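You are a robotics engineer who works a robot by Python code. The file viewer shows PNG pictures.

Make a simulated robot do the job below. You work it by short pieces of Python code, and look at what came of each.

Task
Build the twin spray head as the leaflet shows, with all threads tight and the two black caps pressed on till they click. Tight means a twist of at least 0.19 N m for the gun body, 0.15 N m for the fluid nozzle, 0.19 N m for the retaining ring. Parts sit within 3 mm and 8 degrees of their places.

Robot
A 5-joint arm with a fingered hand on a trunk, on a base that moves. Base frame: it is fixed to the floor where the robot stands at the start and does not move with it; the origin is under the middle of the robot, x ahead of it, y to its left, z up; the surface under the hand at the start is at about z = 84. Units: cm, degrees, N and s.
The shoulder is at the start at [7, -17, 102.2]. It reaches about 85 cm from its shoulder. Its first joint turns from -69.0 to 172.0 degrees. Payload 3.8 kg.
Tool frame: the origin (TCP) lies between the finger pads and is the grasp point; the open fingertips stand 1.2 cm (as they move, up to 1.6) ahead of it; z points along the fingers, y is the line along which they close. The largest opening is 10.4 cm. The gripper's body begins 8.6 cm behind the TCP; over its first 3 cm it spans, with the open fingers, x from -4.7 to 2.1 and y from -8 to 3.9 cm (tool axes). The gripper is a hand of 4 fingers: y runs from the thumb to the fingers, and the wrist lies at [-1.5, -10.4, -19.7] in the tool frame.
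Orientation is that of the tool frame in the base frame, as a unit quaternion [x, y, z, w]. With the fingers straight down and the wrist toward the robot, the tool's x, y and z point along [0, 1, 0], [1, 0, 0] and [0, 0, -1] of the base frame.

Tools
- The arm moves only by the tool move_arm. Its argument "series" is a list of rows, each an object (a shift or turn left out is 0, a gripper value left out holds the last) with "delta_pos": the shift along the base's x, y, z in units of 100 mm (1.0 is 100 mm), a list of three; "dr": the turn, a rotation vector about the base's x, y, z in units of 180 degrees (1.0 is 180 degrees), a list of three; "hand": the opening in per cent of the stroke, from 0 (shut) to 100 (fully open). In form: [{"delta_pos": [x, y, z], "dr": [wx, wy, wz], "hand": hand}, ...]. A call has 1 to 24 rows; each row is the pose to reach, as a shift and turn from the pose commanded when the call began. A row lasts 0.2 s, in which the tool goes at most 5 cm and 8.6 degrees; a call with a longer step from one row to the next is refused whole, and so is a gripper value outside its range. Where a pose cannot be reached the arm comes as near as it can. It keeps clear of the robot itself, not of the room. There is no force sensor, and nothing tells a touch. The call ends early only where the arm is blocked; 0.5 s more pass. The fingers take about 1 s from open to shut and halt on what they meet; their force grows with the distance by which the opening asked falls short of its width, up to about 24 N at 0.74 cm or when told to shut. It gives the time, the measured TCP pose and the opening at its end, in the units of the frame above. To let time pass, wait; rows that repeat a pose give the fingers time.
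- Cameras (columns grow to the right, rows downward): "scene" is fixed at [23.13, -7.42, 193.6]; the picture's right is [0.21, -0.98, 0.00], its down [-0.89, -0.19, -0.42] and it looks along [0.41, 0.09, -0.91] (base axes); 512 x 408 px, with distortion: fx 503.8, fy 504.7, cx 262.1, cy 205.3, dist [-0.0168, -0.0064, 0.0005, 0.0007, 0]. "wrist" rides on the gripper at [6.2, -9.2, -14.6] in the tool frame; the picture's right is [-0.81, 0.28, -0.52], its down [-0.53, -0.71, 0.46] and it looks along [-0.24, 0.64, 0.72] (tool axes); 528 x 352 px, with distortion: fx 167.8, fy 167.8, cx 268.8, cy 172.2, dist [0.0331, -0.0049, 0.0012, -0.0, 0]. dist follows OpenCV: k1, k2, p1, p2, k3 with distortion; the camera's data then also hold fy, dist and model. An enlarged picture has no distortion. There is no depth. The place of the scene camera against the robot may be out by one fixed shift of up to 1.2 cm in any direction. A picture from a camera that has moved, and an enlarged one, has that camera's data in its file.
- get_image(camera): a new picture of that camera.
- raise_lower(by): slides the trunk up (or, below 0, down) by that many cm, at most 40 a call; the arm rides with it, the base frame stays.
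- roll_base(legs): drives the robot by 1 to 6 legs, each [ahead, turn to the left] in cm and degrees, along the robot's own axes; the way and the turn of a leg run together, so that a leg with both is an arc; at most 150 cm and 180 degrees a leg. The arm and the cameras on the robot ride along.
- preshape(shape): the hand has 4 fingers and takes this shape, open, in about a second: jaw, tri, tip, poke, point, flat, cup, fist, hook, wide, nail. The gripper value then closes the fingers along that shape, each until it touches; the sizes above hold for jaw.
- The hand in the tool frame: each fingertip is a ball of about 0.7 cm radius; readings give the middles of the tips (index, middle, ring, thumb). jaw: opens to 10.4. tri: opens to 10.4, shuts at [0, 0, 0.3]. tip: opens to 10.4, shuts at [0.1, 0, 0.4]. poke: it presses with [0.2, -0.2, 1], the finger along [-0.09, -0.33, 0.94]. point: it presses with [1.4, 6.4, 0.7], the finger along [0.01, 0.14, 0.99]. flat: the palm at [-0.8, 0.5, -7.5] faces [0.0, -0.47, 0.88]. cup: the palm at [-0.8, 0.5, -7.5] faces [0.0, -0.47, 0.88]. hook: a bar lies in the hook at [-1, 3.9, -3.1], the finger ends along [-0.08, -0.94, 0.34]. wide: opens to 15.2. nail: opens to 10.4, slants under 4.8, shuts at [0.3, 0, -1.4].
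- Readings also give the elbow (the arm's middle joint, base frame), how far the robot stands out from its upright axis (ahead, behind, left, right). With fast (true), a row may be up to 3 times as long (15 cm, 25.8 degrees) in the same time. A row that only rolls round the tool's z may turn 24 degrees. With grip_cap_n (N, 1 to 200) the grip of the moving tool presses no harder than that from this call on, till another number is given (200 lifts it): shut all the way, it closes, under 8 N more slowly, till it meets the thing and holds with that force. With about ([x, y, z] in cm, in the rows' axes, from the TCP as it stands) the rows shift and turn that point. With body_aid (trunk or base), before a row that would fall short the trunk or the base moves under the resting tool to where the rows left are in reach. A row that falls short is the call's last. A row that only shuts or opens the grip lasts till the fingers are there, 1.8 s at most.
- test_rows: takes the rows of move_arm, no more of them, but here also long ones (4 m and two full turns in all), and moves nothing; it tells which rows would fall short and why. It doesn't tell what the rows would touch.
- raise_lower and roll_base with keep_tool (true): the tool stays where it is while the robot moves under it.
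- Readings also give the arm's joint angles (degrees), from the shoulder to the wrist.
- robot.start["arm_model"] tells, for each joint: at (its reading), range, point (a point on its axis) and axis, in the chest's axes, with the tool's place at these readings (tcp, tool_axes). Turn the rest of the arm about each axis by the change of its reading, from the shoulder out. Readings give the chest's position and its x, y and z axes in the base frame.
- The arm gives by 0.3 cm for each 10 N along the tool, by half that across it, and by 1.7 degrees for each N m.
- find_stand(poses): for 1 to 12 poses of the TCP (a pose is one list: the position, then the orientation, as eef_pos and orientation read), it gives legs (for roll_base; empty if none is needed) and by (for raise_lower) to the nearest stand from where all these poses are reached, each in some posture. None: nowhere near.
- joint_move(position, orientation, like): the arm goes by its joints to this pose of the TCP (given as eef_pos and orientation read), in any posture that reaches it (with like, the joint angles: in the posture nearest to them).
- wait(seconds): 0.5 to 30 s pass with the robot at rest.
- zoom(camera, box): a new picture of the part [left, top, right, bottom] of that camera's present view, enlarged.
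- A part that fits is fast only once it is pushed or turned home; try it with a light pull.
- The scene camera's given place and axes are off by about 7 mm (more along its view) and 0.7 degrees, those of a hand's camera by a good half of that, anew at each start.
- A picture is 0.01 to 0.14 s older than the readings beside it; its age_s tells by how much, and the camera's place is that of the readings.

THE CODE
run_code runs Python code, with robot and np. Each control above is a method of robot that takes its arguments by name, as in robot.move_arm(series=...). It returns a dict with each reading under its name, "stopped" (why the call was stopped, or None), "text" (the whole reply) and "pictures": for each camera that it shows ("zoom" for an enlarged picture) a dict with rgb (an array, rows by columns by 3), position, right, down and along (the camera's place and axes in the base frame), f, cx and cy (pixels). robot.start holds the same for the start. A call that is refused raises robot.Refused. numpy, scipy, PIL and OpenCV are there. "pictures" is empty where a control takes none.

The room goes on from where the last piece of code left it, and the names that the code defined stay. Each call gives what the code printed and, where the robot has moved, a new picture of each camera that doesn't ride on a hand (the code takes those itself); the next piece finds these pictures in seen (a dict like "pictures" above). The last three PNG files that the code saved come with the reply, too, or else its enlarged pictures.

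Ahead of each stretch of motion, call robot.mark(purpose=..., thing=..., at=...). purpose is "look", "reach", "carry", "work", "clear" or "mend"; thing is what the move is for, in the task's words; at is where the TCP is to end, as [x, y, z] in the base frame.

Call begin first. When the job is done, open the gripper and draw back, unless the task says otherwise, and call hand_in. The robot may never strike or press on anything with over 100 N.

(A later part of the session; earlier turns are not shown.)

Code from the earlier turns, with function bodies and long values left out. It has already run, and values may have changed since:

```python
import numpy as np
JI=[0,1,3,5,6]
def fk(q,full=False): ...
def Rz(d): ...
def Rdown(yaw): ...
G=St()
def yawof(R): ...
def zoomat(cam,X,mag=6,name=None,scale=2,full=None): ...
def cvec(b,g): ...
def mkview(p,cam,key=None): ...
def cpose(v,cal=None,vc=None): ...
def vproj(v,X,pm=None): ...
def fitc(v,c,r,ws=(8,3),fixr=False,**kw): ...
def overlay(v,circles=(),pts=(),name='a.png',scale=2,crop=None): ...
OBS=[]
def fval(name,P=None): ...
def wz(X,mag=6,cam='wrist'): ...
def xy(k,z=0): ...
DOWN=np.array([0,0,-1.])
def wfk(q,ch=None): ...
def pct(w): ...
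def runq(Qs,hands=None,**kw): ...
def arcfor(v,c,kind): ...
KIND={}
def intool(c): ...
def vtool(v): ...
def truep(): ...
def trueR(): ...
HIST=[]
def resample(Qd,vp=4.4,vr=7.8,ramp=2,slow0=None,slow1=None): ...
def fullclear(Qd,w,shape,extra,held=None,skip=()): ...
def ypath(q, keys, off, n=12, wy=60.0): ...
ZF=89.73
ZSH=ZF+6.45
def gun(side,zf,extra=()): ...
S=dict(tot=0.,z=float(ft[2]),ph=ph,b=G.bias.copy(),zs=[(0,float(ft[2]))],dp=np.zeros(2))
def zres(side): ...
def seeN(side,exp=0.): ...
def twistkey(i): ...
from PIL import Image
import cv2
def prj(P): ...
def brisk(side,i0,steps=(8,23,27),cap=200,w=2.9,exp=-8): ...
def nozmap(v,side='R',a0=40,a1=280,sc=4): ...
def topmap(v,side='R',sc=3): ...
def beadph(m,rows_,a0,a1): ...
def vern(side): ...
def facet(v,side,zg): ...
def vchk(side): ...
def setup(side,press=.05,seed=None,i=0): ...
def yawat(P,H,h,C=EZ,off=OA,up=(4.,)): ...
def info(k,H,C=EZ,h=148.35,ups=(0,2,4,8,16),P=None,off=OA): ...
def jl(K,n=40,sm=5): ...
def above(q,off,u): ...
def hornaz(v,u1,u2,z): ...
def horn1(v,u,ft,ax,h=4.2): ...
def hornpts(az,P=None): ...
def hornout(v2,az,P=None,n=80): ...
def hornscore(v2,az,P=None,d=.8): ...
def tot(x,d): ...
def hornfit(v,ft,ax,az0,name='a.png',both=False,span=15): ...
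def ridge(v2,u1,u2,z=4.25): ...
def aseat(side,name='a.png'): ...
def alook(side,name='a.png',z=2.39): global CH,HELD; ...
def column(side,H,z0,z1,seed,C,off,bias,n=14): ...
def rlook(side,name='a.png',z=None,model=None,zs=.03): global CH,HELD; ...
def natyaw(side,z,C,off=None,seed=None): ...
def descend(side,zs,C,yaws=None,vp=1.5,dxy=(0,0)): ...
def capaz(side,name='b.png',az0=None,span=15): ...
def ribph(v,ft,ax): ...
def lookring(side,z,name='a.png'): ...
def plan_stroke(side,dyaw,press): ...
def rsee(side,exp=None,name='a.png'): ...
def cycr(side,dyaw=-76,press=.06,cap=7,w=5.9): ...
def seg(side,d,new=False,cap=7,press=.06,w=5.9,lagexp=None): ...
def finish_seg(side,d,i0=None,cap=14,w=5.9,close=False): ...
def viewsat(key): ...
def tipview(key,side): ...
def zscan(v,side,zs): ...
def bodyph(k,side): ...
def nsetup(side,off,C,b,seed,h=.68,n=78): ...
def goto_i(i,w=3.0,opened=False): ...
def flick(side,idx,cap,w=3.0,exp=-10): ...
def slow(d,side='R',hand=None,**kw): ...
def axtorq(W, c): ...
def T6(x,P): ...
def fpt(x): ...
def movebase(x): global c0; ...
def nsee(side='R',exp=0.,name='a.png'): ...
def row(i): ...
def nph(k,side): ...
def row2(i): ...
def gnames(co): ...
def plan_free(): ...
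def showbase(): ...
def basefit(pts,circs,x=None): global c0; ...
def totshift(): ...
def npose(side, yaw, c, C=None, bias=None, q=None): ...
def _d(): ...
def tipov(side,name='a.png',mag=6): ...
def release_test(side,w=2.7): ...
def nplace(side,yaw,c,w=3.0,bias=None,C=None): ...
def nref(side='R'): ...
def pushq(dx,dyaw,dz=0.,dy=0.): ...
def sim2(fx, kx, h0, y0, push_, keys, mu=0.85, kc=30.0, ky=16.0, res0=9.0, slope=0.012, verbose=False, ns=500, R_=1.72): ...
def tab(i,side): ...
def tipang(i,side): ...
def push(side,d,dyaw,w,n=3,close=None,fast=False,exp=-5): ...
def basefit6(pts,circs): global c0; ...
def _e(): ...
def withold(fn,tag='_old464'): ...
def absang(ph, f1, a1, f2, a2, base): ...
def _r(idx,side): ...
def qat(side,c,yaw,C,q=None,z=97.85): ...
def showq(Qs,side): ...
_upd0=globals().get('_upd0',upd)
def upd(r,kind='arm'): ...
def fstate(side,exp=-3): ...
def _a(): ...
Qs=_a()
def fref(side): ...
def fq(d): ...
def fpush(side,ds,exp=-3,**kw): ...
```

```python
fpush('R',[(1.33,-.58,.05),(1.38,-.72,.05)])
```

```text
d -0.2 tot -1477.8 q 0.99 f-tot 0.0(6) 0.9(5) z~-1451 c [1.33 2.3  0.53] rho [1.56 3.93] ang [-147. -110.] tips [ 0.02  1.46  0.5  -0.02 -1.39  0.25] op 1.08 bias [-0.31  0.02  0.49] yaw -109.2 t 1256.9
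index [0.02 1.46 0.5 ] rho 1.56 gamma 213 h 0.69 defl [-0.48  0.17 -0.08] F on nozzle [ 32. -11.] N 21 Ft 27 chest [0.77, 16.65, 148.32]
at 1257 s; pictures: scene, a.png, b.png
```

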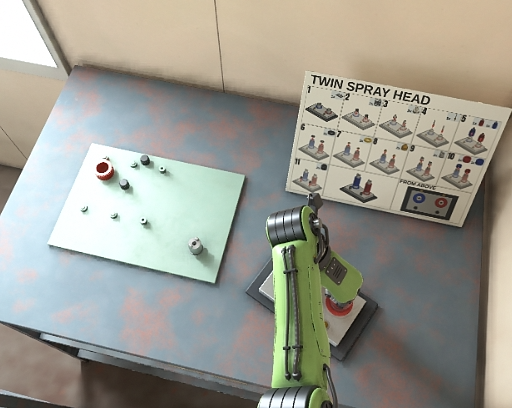

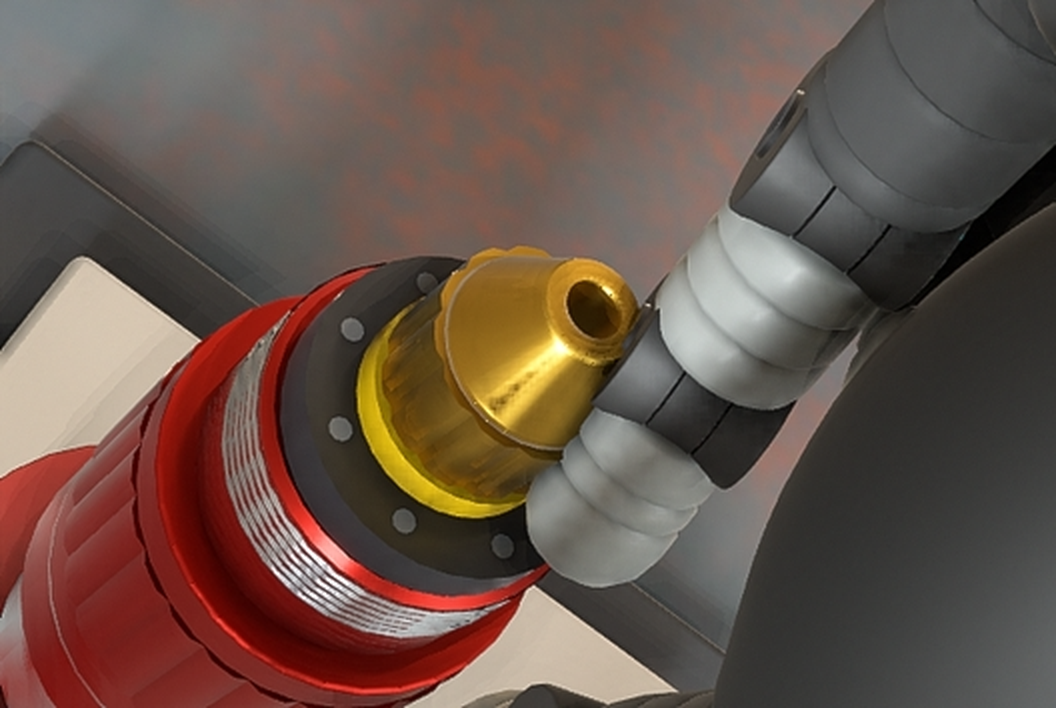

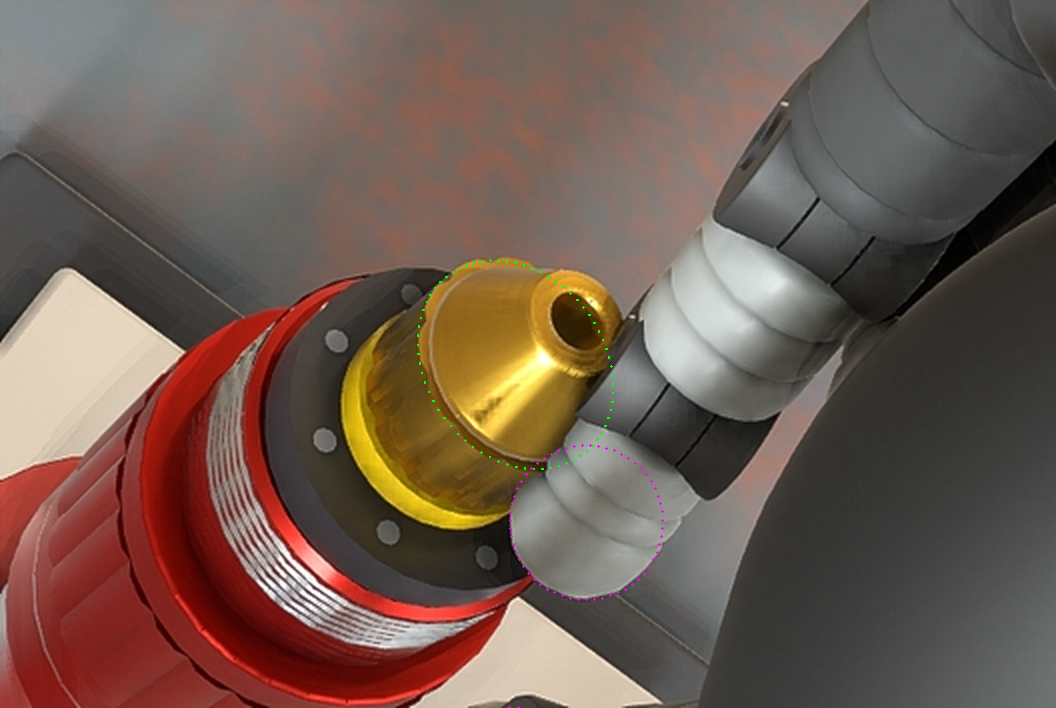

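```python
def split(i):
    l=G.log[i];h=[h_ for h_ in HIST if h_[0]==i+1][-1];q=np.array(l['joint angles'])[JI];cp=np.array(l['chest position']);ax=np.array(l['chest axes']).T
    pj=wfk(q)[0]-wfk(h[1])[0];pl,Rl=fk(q);pc=cp+ax@pl-wfk(q)[0]
    print(i,'joints',pj.round(2),'chest',pc.round(2),'true',(h[4]-h[3]).round(2),'cp',cp,'tilt',ax[:2,2],'head %.2f'%np.degrees(np.arctan2(ax[1,0],ax[0,0])),l.get('robot x, y, heading'),'dq',(q-h[1]).round(2))
for i_ in range(len(G.log)-16,len(G.log)):
    try: split(i_)
    except Exception as e: print(i_,'-')
```

```text
463 joints [ 0.67 -0.03  0.59] chest [0.08 0.15 0.01] true [0.84 0.19 0.57] cp [  1.29  16.7  148.45] tilt [ 0.002 -0.   ] head 19.61 [1.09, 16.71, 19.5] dq [ 1.23  0.25 -0.8   0.29  0.04]
464 joints [ 0.31 -0.07  0.28] chest [-0.04 -0.04 -0.12] true [ 0.28 -0.1   0.29] cp [  1.11  16.57 148.22] tilt [ 0. -0.] head 19.54 [1.08, 16.7, 19.4] dq [ 0.89  0.03 -0.62 -0.49 -0.21]
465 joints [ 0.4  -0.07  0.32] chest [-0.05 -0.04 -0.11] true [ 0.34 -0.1   0.31] cp [  1.09  16.56 148.22] tilt [ 0. -0.] head 19.54 [1.08, 16.7, 19.4] dq [ 1.01  0.05 -0.73 -0.5  -0.  ]
466 joints [ 0.4  -0.08  0.41] chest [ 0.02 -0.08 -0.1 ] true [ 0.49 -0.12  0.39] cp [  1.22  16.49 148.32] tilt [ 0.001 -0.001] head 19.55 [1.09, 16.71, 19.5] dq [ 0.85  0.14 -0.42 -0.5   0.1 ]
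467 joints [ 0.46 -0.12  0.49] chest [-0.01 -0.09 -0.1 ] true [ 0.49 -0.19  0.45] cp [  1.19  16.5  148.31] tilt [ 0.001 -0.001] head 19.54 [1.08, 16.7, 19.4] dq [ 1.06  0.2  -0.67 -0.51 -0.14]
468 joints [ 0.4  -0.02  0.43] chest [ 0.06 -0.04  0.03] true [ 0.3  -0.07  0.44] cp [  1.21  16.56 148.38] tilt [ 0. -0.] head 19.55 [1.08, 16.7, 19.4] dq [ 1.06  0.1  -0.67 -0.61 -0.14]
469 joints [ 0.28 -0.23  0.3 ] chest [ 0.05 -0.04  0.03] true [ 0.2  -0.18  0.3 ] cp [  1.2   16.57 148.37] tilt [ 0. -0.] head 19.54 [1.08, 16.7, 19.4] dq [ 0.82  0.18 -0.72 -0.46 -0.04]
470 joints [ 0.69 -0.26  0.52] chest [ 0.22 -0.06 -0.09] true [ 0.74 -0.12  0.49] cp [  1.48  16.56 148.36] tilt [ 0.002 -0.   ] head 19.52 [1.08, 16.7, 19.4] dq [ 1.09  0.35 -0.8   0.11 -0.09]
471 -
472 joints [ 0.41 -0.06  0.38] chest [ 0.01 -0.05 -0.05] true [ 0.26 -0.06  0.44] cp [  1.16  16.56 148.3 ] tilt [ 0. -0.] head 19.54 [1.08, 16.7, 19.4] dq [ 0.96  0.11 -0.59 -0.5  -0.15]
473 joints [ 0.72 -0.31  0.44] chest [ 0.09 -0.19 -0.1 ] true [ 0.82 -0.3   0.43] cp [  1.35  16.4  148.37] tilt [ 0.002 -0.001] head 19.52 [1.08, 16.7, 19.4] dq [ 1.16  0.35 -1.07  0.3   0.13]
474 joints [ 0.44 -0.16  0.44] chest [-0.01 -0.04  0.  ] true [ 0.26 -0.09  0.5 ] cp [  1.13  16.56 148.34] tilt [ 0. -0.] head 19.55 [1.08, 16.7, 19.4] dq [ 1.09  0.21 -0.76 -0.57 -0.22]
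475 joints [0.28 0.13 0.34] chest [-0.03 -0.06  0.  ] true [0.2  0.02 0.41] cp [  1.11  16.54 148.34] tilt [ 0. -0.] head 19.54 [1.08, 16.7, 19.4] dq [ 0.89 -0.05 -0.42 -0.76 -0.11]
476 joints [0.2  0.02 0.36] chest [-0.03  0.01  0.09] true [ 0.05 -0.05  0.42] cp [  1.1   16.64 148.4 ] tilt [-0.  0.] head 19.54 [1.08, 16.7, 19.4] dq [ 0.46  0.09  0.06 -0.63  0.4 ]
477 joints [0.01 0.03 0.24] chest [-0.24 -0.01  0.12] true [-0.23  0.07  0.4 ] cp [  0.81  16.66 148.32] tilt [-0.002  0.001] head 19.54 [1.07, 16.7, 19.4] dq [ 0.59 -0.03 -0.34 -0.96  0.31]
478 joints [-0.04 -0.02  0.28] chest [-0.27 -0.02  0.13] true [-0.31  0.02  0.49] cp [  0.77  16.65 148.32] tilt [-0.002  0.001] head 19.54 [1.07, 16.7, 19.4] dq [ 0.69 -0.   -0.48 -1.19  0.4 ]
at 1257 s; pictures: none, as the robot has not moved
```

```python
fpush('R',[(1.42,-.88,.03),(1.47,-1.05,.0)]);split(len(G.log)-1)
```

```text
d -0.1 tot -1477.9 q 0.99 f-tot -0.5(5) -0.4(4) z~-1451 c [1.33 2.43 0.47] rho [1.57 4.05] ang [-145. -109.] tips [ 0.04  1.53  0.45 -0.02 -1.39  0.25] op 1.28 bias [-0.45 -0.14  0.49] yaw -109.3 t 1257.8
index [0.04 1.53 0.45] rho 1.57 gamma 215 h 0.68 defl [-0.56  0.37 -0.09] F on nozzle [ 37. -24.] N 16 Ft 41 chest [0.76, 16.63, 148.33]
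479 joints [-0.09 -0.11  0.27] chest [-0.26 -0.02  0.14] true [-0.45 -0.14  0.49] cp [  0.76  16.63 148.33] tilt [-0.003  0.   ] head 19.53 [1.08, 16.7, 19.4] dq [ 0.59  0.07 -0.46 -1.19  0.47]
at 1258 s; pictures: scene, a.png, b.png
```

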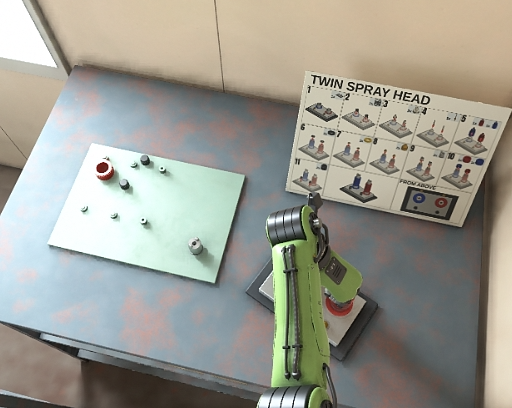

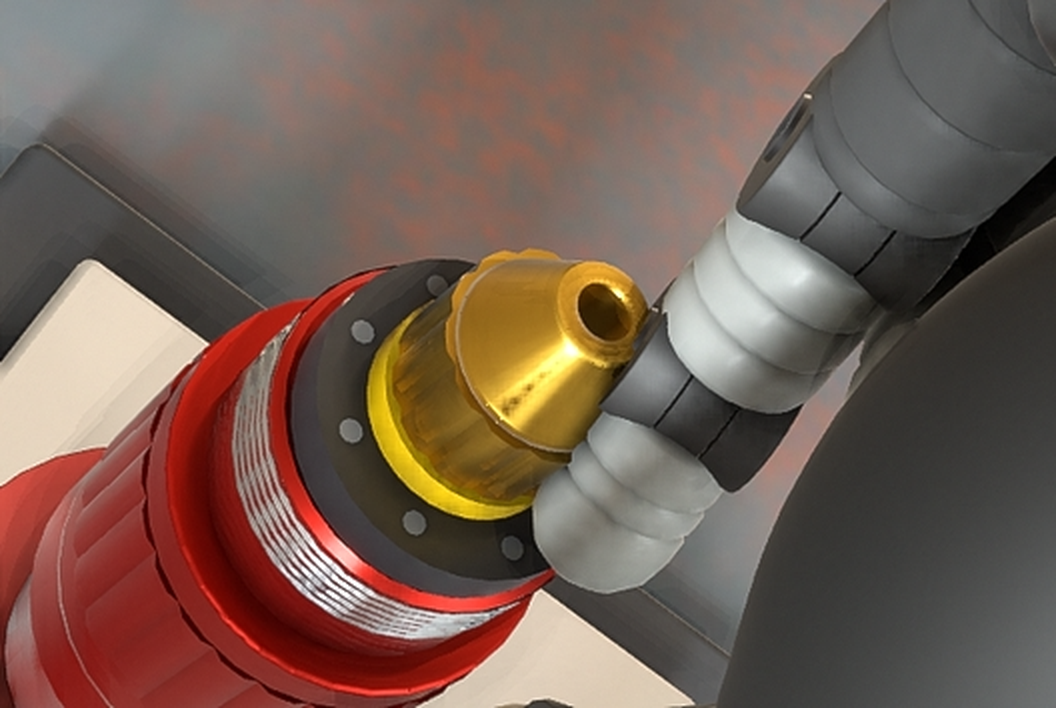

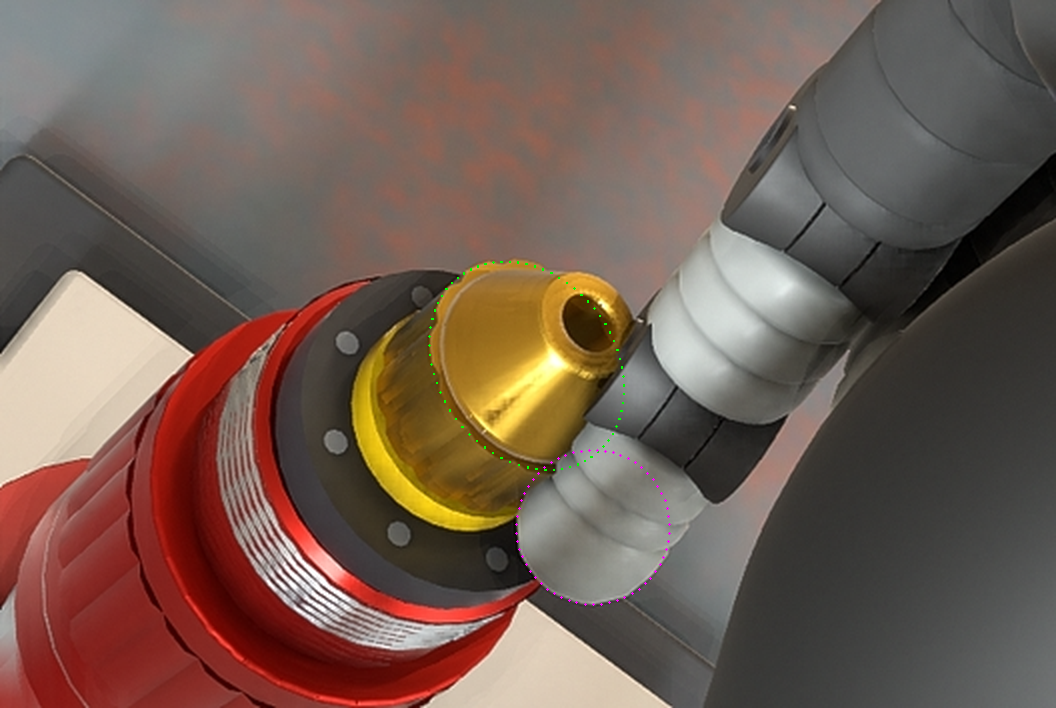

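```python
def discnow(f,guess=(0,0),rng=1.2,mag=4):
    c,r=fval(f);c=c+[guess[0],guess[1],0];v=wz(c,mag);best=None
    for dx in np.arange(-rng,rng+.01,.3):
        for dy in np.arange(-rng,rng+.01,.3):
            c1=c+[dx,dy,0]
            try: t=fitc(v,c1,r,ws=(6,2),arc=arcfor(v,c1,KIND.get(f)))
            except Exception: t=None
            if t and abs(t['r']-r)<.05 and (best is None or t['n']>best['n']): best=t
    if best is None: print(f,'none');return None,v
    print(f,(best['c']-fval(f)[0])[:2].round(2),best['n'],round(best['rms'],2),round(best['r']-r,3));return best,v
print(xy('R_old120'),xy('B_old120'),xy('R'),xy('B'))
def wpush(dw):
    q=G.qc;off=np.array([.1,1.4,.4]);p,R=wfk(q)
    return resample(ypath(q,[(p+R@off+G.bias+np.array(dw),yawof(R),R.T@DOWN)],off),vp=.55,ramp=1)
Qs=wpush((1.0,.05,0));robot.mark(purpose='mend',thing='base plate of the spray head',at=list(map(float,wfk(Qs[-1])[0]+[2.3,.2,.4])))
runq(Qs);tR_,vR_=discnow('discR',(.6,0));tB_,vB_=discnow('discB',(.3,0));print(G.st['fingertips'],G.st['chest position'],truep()-G.cmd[0])
v_=wz(xy('R',95.),3.5);overlay(v_,[(tR_['c'],2.89),(np.r_[tR_['c'][:2],ZSH],1.7),(np.r_[tR_['c'][:2],98.27],1.02)],name='a.png')
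```

```text
[ 57.514 -16.728   0.   ] [59.572 -5.923  0.   ] [ 53.559 -17.092   0.   ] [58.164 -7.089  0.   ]
discR [0.65 0.08] 68 0.24 0.002
discB [0.41 0.19] 52 0.19 0.002
[[0.23, 0.58, 0.17], [-0.85, -0.42, -4.74], [-2.46, -0.68, -5.64], [-0.02, -1.39, 0.25]] [1.11, 16.74, 148.2] [0.191 0.124 0.498]
at 1259 s; pictures: scene, a.png
```

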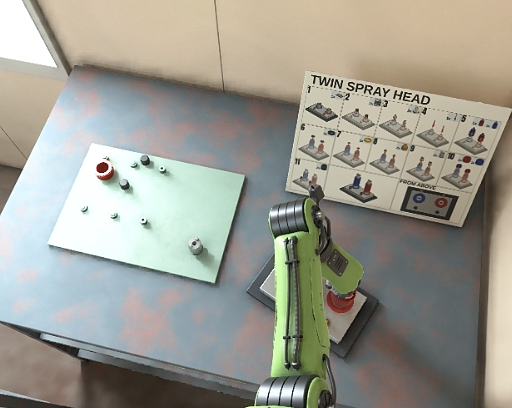

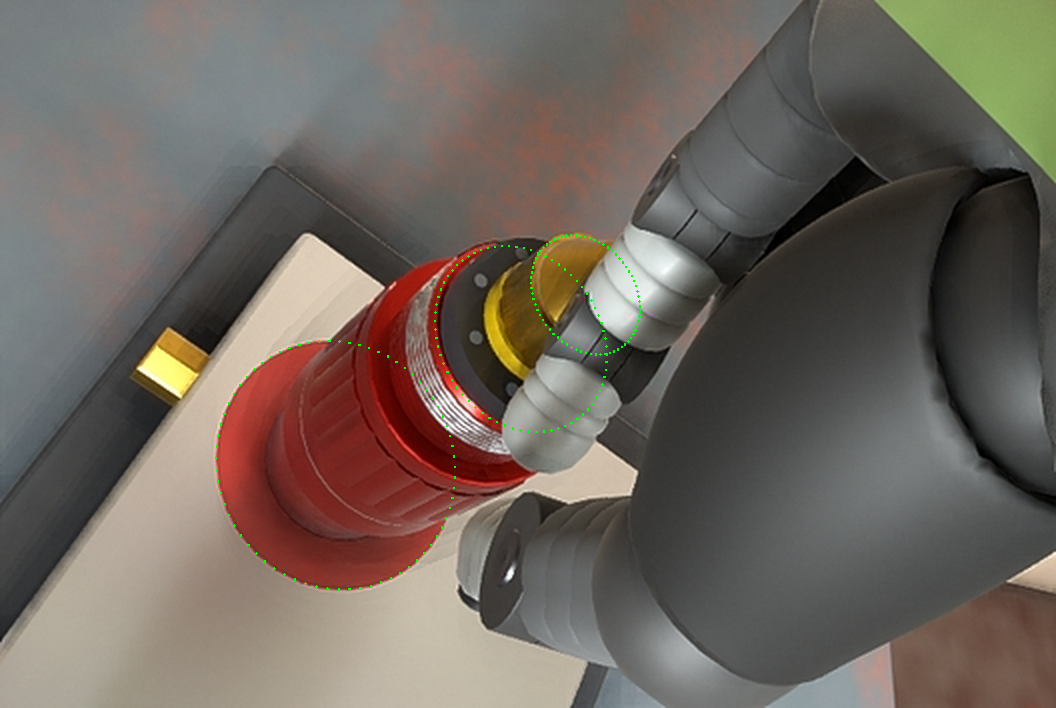

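```python
def autobase(tB,tR,extra=()):
    d0=xy('R')-xy('B');d1=tR['c']-tB['c'];a=np.degrees(np.arctan2(d1[1],d1[0])-np.arctan2(d0[1],d0[0]));m=((tR['c']+tB['c'])/2-(xy('R')+xy('B'))/2)[:2]
    X=basefit([],[(tB['v'],'discB'),(tR['v'],'discR')]+list(extra),x=np.r_[m,a]);movebase(X);totshift()
G.vs_=mkview(zoomat('scene',np.array([56.,-11,87]),3.5),'scene')
autobase(tB_,tR_,[(G.vs_,'discR')]);S1=dict(S);fstate('R',-3);S.update(S1);showbase()
```

```text
[0.53 0.14 1.38] []
[0.53 0.14 1.39] []
total [-2.15 -0.63] -12.6 [58.574 -6.899  0.   ] [ 54.211 -17.009   0.   ] -112.7069437585873
d 0.0 tot -1477.9 q 0.97 f-tot -2.7(0) -0.4(1) z~-1469 c [0.43 2.98 0.4 ] rho [2.4  4.39] ang [-95. -96.] tips [ 0.23  0.58  0.17 -0.02 -1.39  0.25] op 1.18 bias [0.19 0.11 0.47] yaw -108.6 t 1259.1
index [0.23 0.58 0.17] rho 2.40 gamma 265 h 0.89 defl [-0.04 -0.09 -0.05] F on nozzle [3. 6.] N 6 Ft 2 chest [1.11, 16.74, 148.2]
at 1259 s; pictures: a.png, b.png
```

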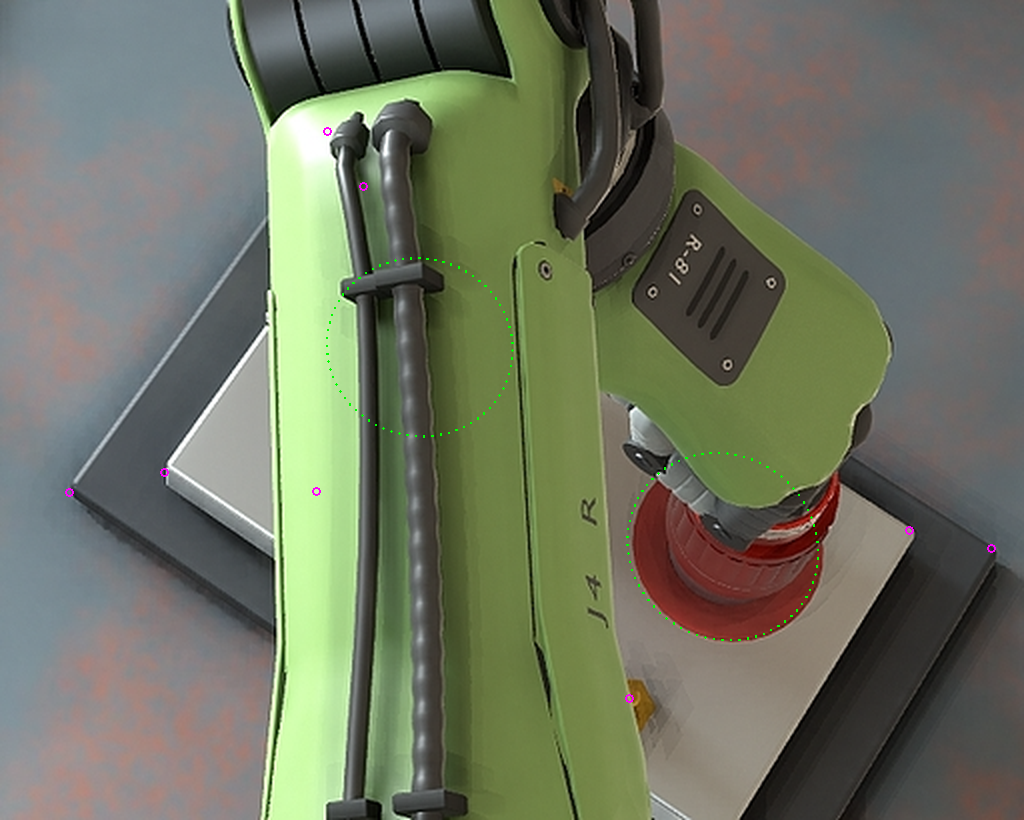

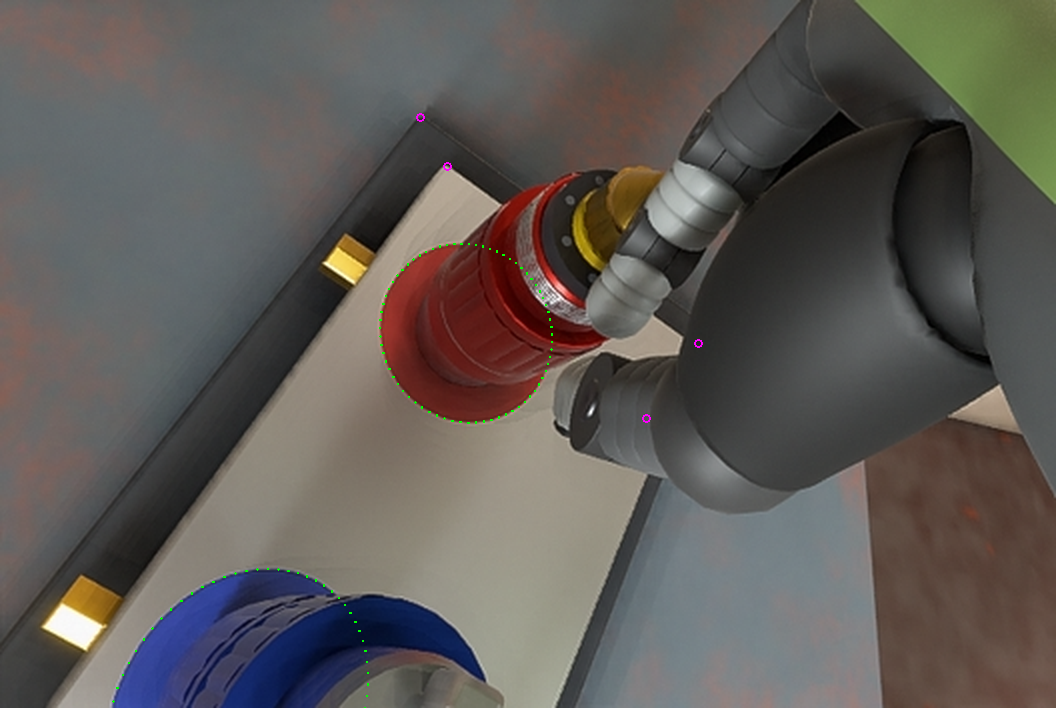

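```python
def tcrop(key,side='R',ctr=(0.1,1.2,-.3),half=2.2,n=420):
    vv=[o['v'] for o in OBS if o['v']['key']==key and o['f'].startswith('disc'+side)]
    if not vv: return np.zeros((n,n,3),'uint8')
    v=vv[0];p,R=vtool(v);o=cpose(v)[0];c=p+R@np.array(ctr);d=(c-o)/np.linalg.norm(c-o);a=np.cross(d,R[:,0]);a/=np.linalg.norm(a);b=np.cross(a,d)
    u=np.linspace(-half,half,n);X=c+u[None,:,None]*(-b)+u[:,None,None]*(-a if (R.T@a)[1]>0 else a)
    U=vproj(v,X.reshape(-1,3)).reshape(n,n,2).astype(np.float32);im=cv2.remap(np.asarray(v['rgb']).astype('uint8'),U[...,0],U[...,1],cv2.INTER_CUBIC)
    T=np.array(G.log[key-1]['fingertips']);a_=(-a if (R.T@a)[1]>0 else a)
    for t in T[[0,3]]:
        P=p+R@t;k=np.dot(c-o,d)/np.dot(P-o,d);Q=o+(P-o)*k-c;cv2.circle(im,(int((Q@-b+half)/2/half*n),int((Q@a_+half)/2/half*n)),int(.7*k/2/half*n),(255,0,255),1)
    cv2.putText(im,'%d I%s'%(key-1,T[0]),(5,15),0,.5,(255,255,255),1);return im
ims=[tcrop(k_) for k_ in(445,446,458,459,453,476)]
Image.fromarray(np.vstack([np.hstack(ims[:3]),np.hstack(ims[3:])])).save('a.png')
```

```text
at 1259 s; pictures: a.png
```

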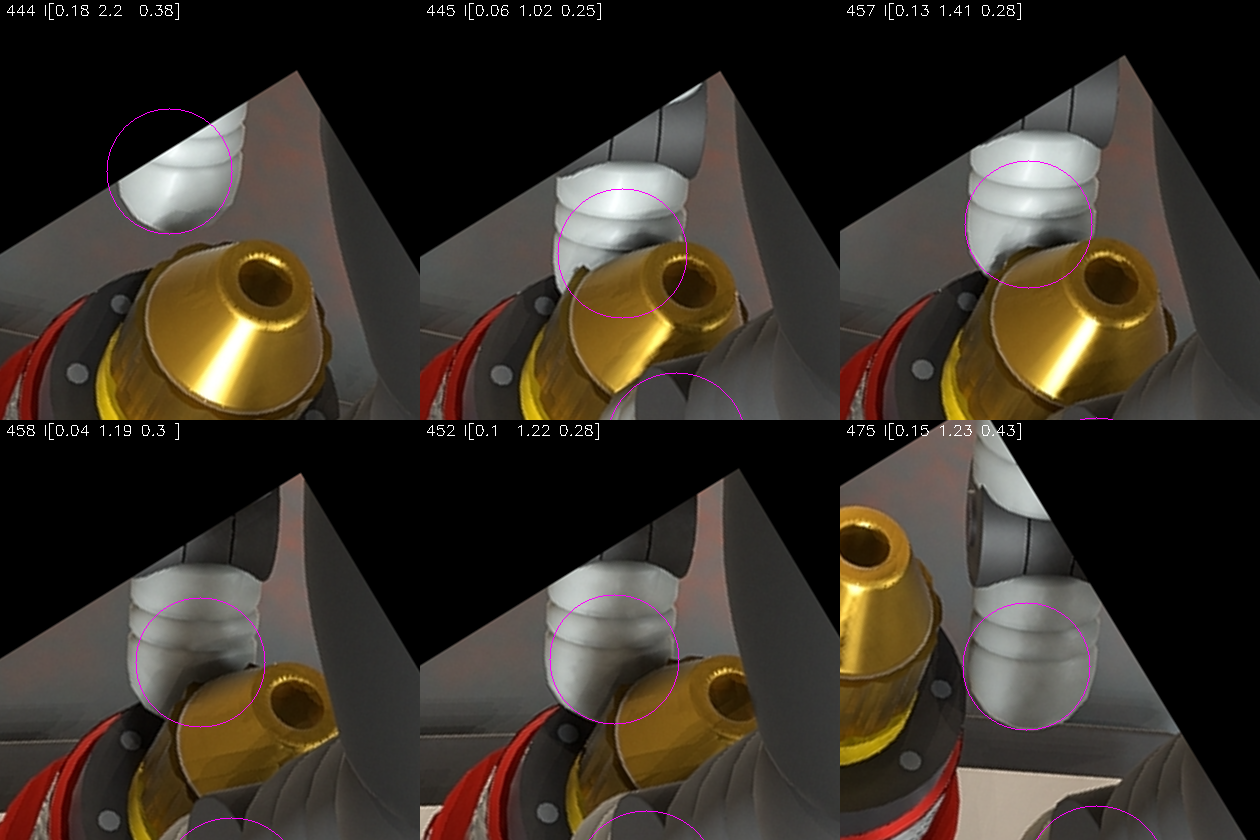

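```python
print(G.log[-1].keys())
def _c():
    X=[];Y=[]
    for l in G.log[:440]:
        cp=np.array(l['chest position']);ax=np.array(l['chest axes']).T;rb=l.get('robot x, y, heading')
        if rb is None or cp[2]<147: continue
        Rh=Rz(rb[2]);q=np.array(l['joint angles'])[JI];p,R,P=fk(q,True)
        hand=p+R@np.array([-1,-5,-12.]);X.append(np.r_[P[2][:2],((P[3]+hand)/2)[:2]]);Y.append(np.r_[(Rh.T@(cp-[rb[0],rb[1],0]))[:2],(Rh.T@ax[:,2])[:2]*148])
    X=np.array(X);Y=np.array(Y);print(len(X),X.std(0))
    for j,nm in enumerate(['x','y','tiltx','tilty']):
        A=np.c_[X[:,[j%2,2+j%2]],np.ones(len(X))];s=np.linalg.lstsq(A,Y[:,j],rcond=None)[0];r=Y[:,j]-A@s;sd=np.sqrt(np.diag(np.linalg.inv(A.T@A)))*r.std()
        print(nm,'per cm elbow %.4f(%.4f) per cm hand %.4f(%.4f) const %.2f rms %.3f'%(s[0],sd[0],s[1],sd[1],s[2],r.std()))
_c()
```

```text
dict_keys(['stopped', 'time_s', 'eef_pos', 'orientation', 'opening', 'shape', 'fingertips', 'joint angles', 'elbow', "joints allow a turn about the tool's z of", 'trunk travel left (down, up)', 'robot x, y, heading', 'stands out', 'chest position', 'chest axes'])
333 [6.624 3.432 4.463 5.396]
x per cm elbow 0.0111(0.0035) per cm hand -0.0209(0.0052) const 0.70 rms 0.174
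y per cm elbow 0.0049(0.0051) per cm hand -0.0081(0.0032) const -0.08 rms 0.217
tiltx per cm elbow -0.0034(0.0010) per cm hand 0.0028(0.0015) const -0.06 rms 0.049
tilty per cm elbow 0.0033(0.0010) per cm hand -0.0020(0.0006) const 0.01 rms 0.041
at 1259 s; pictures: none, as the robot has not moved
```

```python
G.bias=np.array([.22,.04,.44])
Qs=[qat('R',c_,y_,cvec(2,0)) for c_,y_ in[((.7,3.6,.6),-108),((2.3,3.3,.7),-108),((2.45,2.1,.7),-108),((2.3,1.3,.68),-108),((2.1,.98,.67),-108)]];showq(Qs,'R');print(fullclear(Qs,1.2,'tip',gun('B',ZF)))
robot.mark(purpose='mend',thing='fluid nozzle',at=list(map(float,wfk(Qs[-1])[0]+G.bias)))
runq(Qs);G.fb=G.bias.copy();fstate('R',0);fref('R');split(len(G.log)-1)
```

```text
[0.7 3.6 0.6] -108 [0.005 0.074 0.997] [  13.   30.   78. -109.  116.]
[2.3 3.3 0.7] -108 [0.004 0.06  0.998] [  10.   30.   82. -110.  117.]
[2.45 2.1  0.7 ] -108 [0.001 0.04  0.999] [   9.   31.   82. -110.  118.]
[2.3  1.3  0.68] -108 [-0.001  0.028  1.   ] [   8.   31.   82. -110.  117.]
[2.1  0.98 0.67] -108 [-0.002  0.024  1.   ] [   8.   32.   81. -109.  117.]
{'gunB': (2.58, 0.0)}
d -0.3 tot -1478.2 q 0.99 f-tot -0.7(10) 1.1(8) z~-1440 c [2.19 1.   0.54] rho [2.12 3.25] ang [ 172. -133.] tips [ 0.09  1.29  0.37 -0.02 -1.39  0.25] op 1.31 bias [0.15 0.1  0.31] yaw -108.6 t 1260.6
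index [0.09 1.29 0.37] rho 2.12 gamma 172 h 0.83 defl [-0.08 -0.03  0.13] F on nozzle [6. 2.] N 5 Ft -3 chest [1.15, 16.69, 148.21]
481 joints [ 0.23 -0.    0.25] chest [ 0.01  0.08 -0.12] true [0.15 0.1  0.31] cp [  1.15  16.69 148.21] tilt [ 0. -0.] head 19.54 [1.08, 16.7, 19.4] dq [ 0.58  0.05 -0.31 -0.43  0.16]
at 1261 s; pictures: scene, a.png, b.png
```

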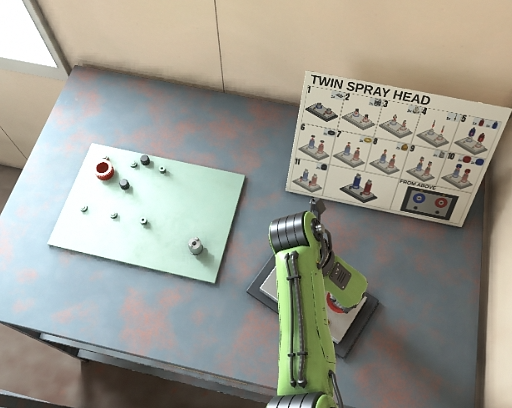

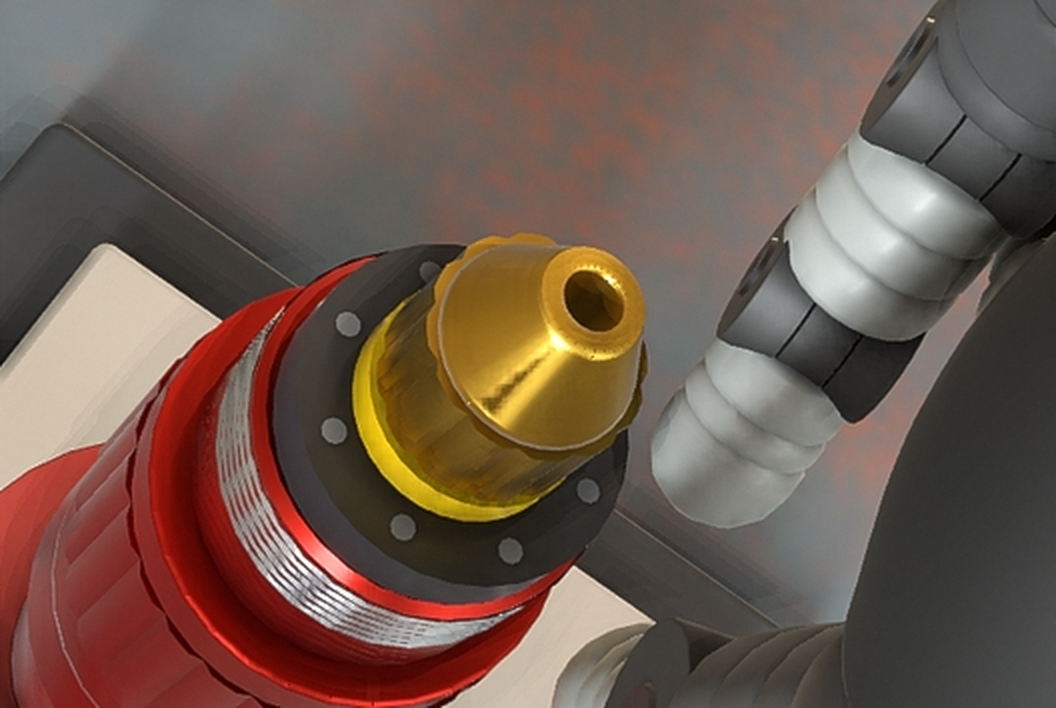

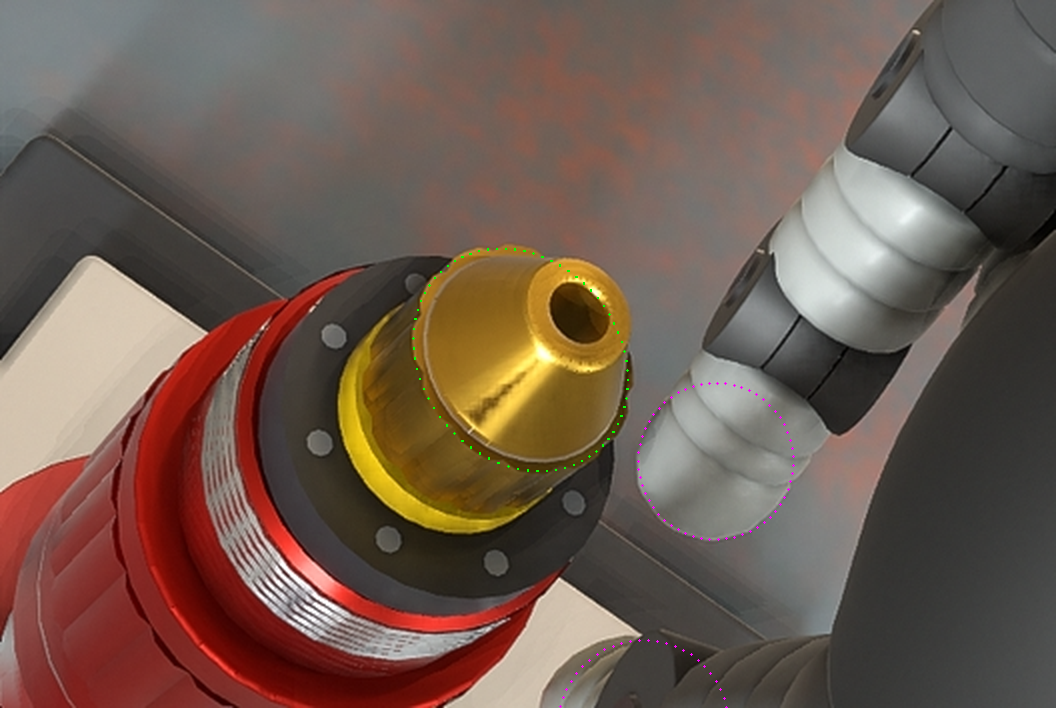

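```python
robot.mark(purpose='work',thing='fluid nozzle',at=list(map(float,wfk(fq((1.2,-.9,0)))[0]+G.bias)))
fpush('R',[(.5,.12,.03),(.85,0,.03),(1.1,-.35,0.)]);split(len(G.log)-1)
```

```text
d 0.2 tot -1478.0 q 1.0 f-tot -0.9(12) 0.6(10) z~-1476 c [1.4  1.11 0.53] rho [1.46 2.88] ang [ 160. -120.] tips [ 0.03  1.62  0.53 -0.02 -1.39  0.25] op 1.33 bias [-0.2  -0.03  0.31] yaw -109.0 t 1261.7
index [0.03 1.62 0.53] rho 1.46 gamma 160 h 0.66 defl [-0.29  0.24 -0.01] F on nozzle [ 19. -16.] N 24 Ft 8 chest [0.8, 16.55, 148.33]
482 joints [ 0.04 -0.11  0.25] chest [-0.29 -0.08  0.06] true [-0.2  -0.03  0.31] cp [  0.8   16.55 148.33] tilt [-0.001 -0.   ] head 19.52 [1.07, 16.7, 19.4] dq [ 0.72  0.07 -0.66 -0.89  0.13]
at 1262 s; pictures: scene, a.png, b.png
```

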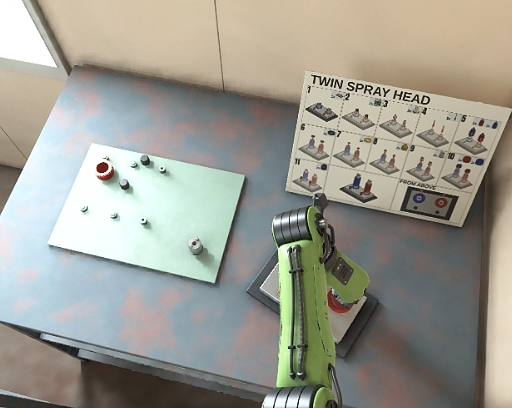

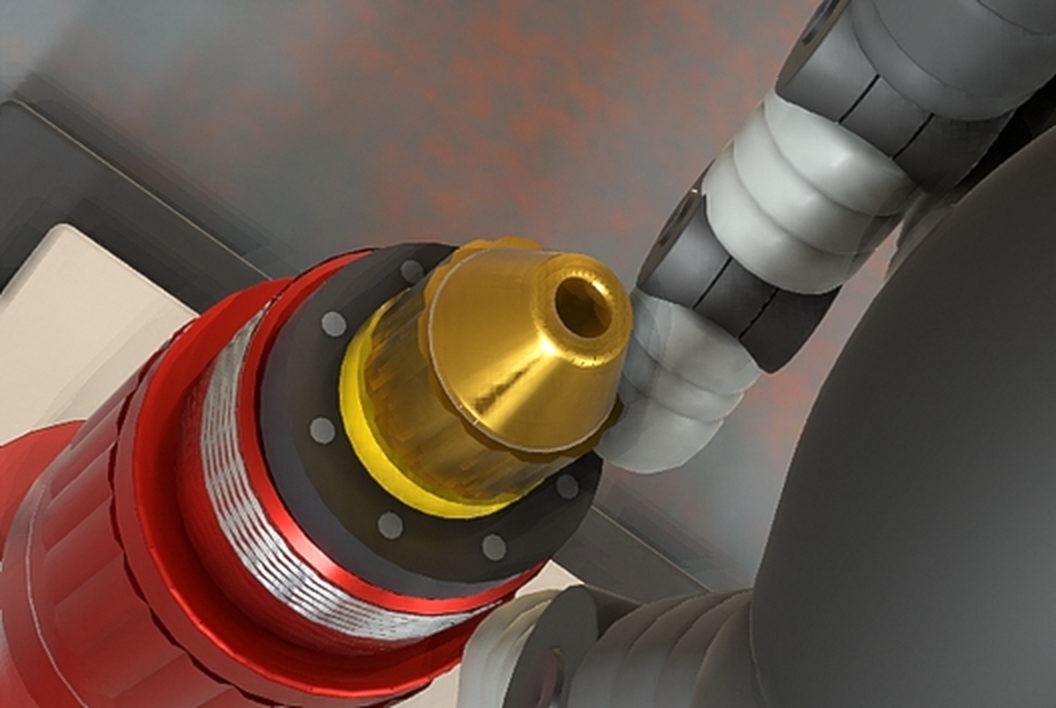

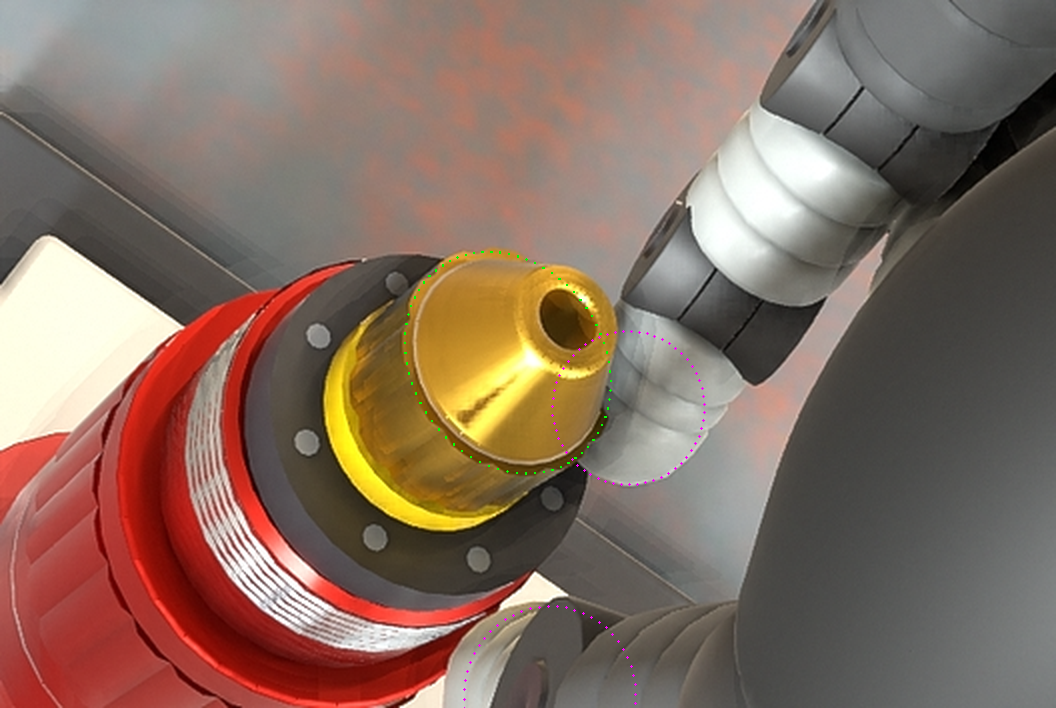

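```python
fpush('R',[(1.1,-.6,0.02),(1.1,-.85,0.04)]);split(len(G.log)-1)
```

```text
d 0.2 tot -1477.8 q 0.99 f-tot -1.2(6) -0.7(9) z~-1469 c [1.47 1.49 0.63] rho [1.47 3.24] ang [ 172. -117.] tips [ 0.01  1.68  0.43 -0.02 -1.39  0.25] op 1.3 bias [-0.29 -0.14  0.38] yaw -109.0 t 1262.6
index [0.01 1.68 0.43] rho 1.47 gamma 172 h 0.86 defl [-0.35  0.37 -0.08] F on nozzle [ 23. -24.] N 26 Ft 21 chest [0.9, 16.58, 148.3]
483 joints [-0.06 -0.17  0.26] chest [-0.17 -0.02  0.04] true [-0.29 -0.14  0.38] cp [  0.9   16.58 148.3 ] tilt [-0.002 -0.001] head 19.52 [1.08, 16.7, 19.4] dq [ 0.45  0.15 -0.34 -0.95  0.24]
at 1263 s; pictures: scene, a.png, b.png
```

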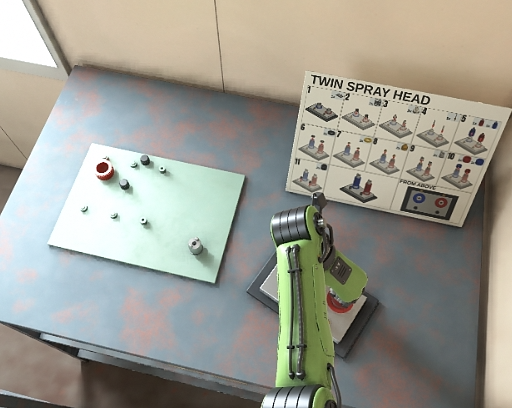

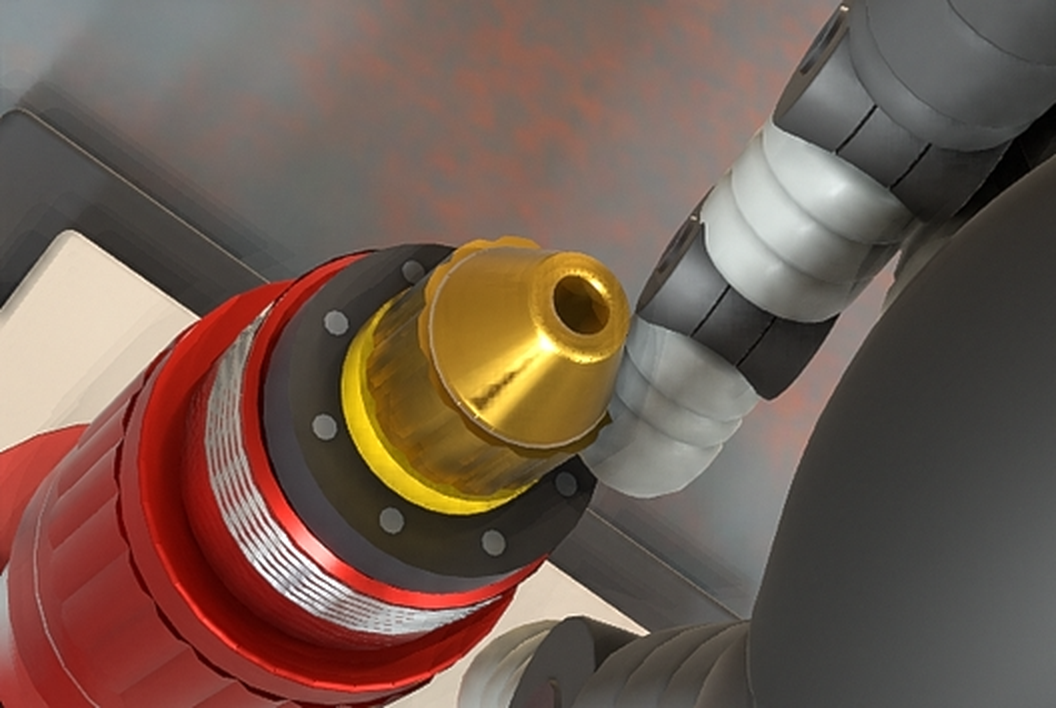

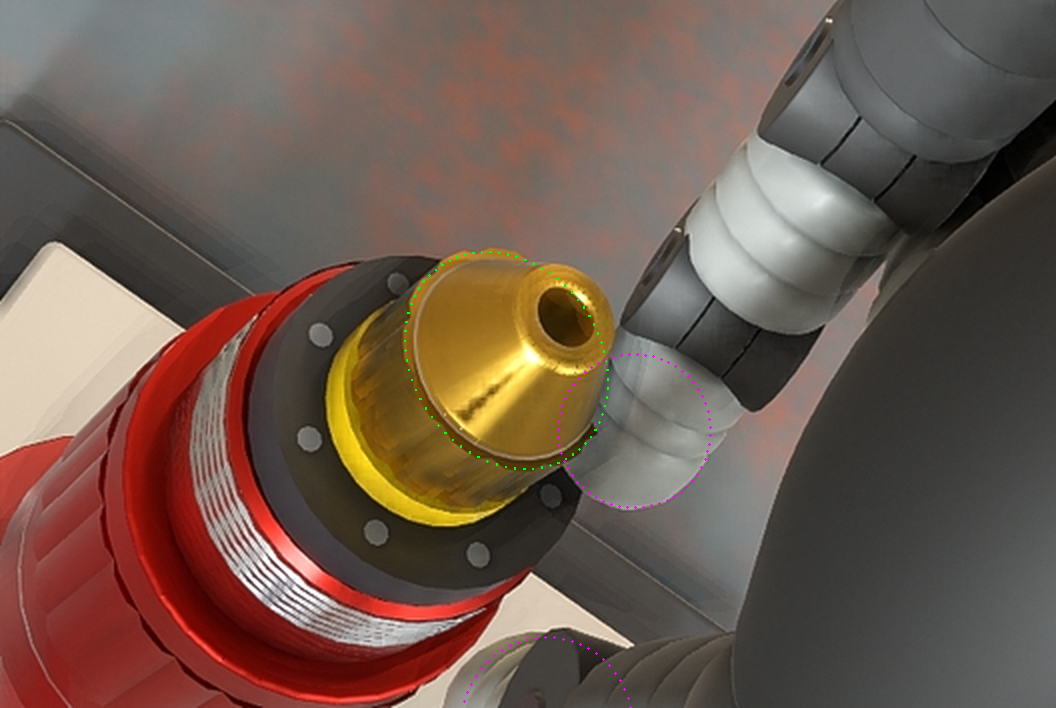

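```python
fpush('R',[(1.38,-.9,-.05),(1.55,-1.2,-.2)]);split(len(G.log)-1)
```

```text
d 0.2 tot -1477.6 q 1.0 f-tot -1.6(3) -1.4(6) z~-1440 c [0.76 2.34 0.44] rho [1.6  3.81] ang [-117. -102.] tips [ 0.03  0.92  0.28 -0.02 -1.39  0.25] op 1.28 bias [0.12 0.24 0.47] yaw -108.8 t 1263.5
index [0.03 0.92 0.28] rho 1.60 gamma 243 h 0.82 defl [-0.08 -0.13 -0.16] F on nozzle [5. 9.] N 10 Ft 1 chest [0.76, 16.52, 148.2]
484 joints [-0.14  0.03  0.25] chest [-0.26 -0.07 -0.01] true [0.12 0.24 0.47] cp [  0.76  16.52 148.2 ] tilt [-0.002 -0.   ] head 19.55 [1.07, 16.7, 19.5] dq [ 0.51 -0.03 -0.25 -1.24  0.38]
at 1264 s; pictures: scene, a.png, b.png
```

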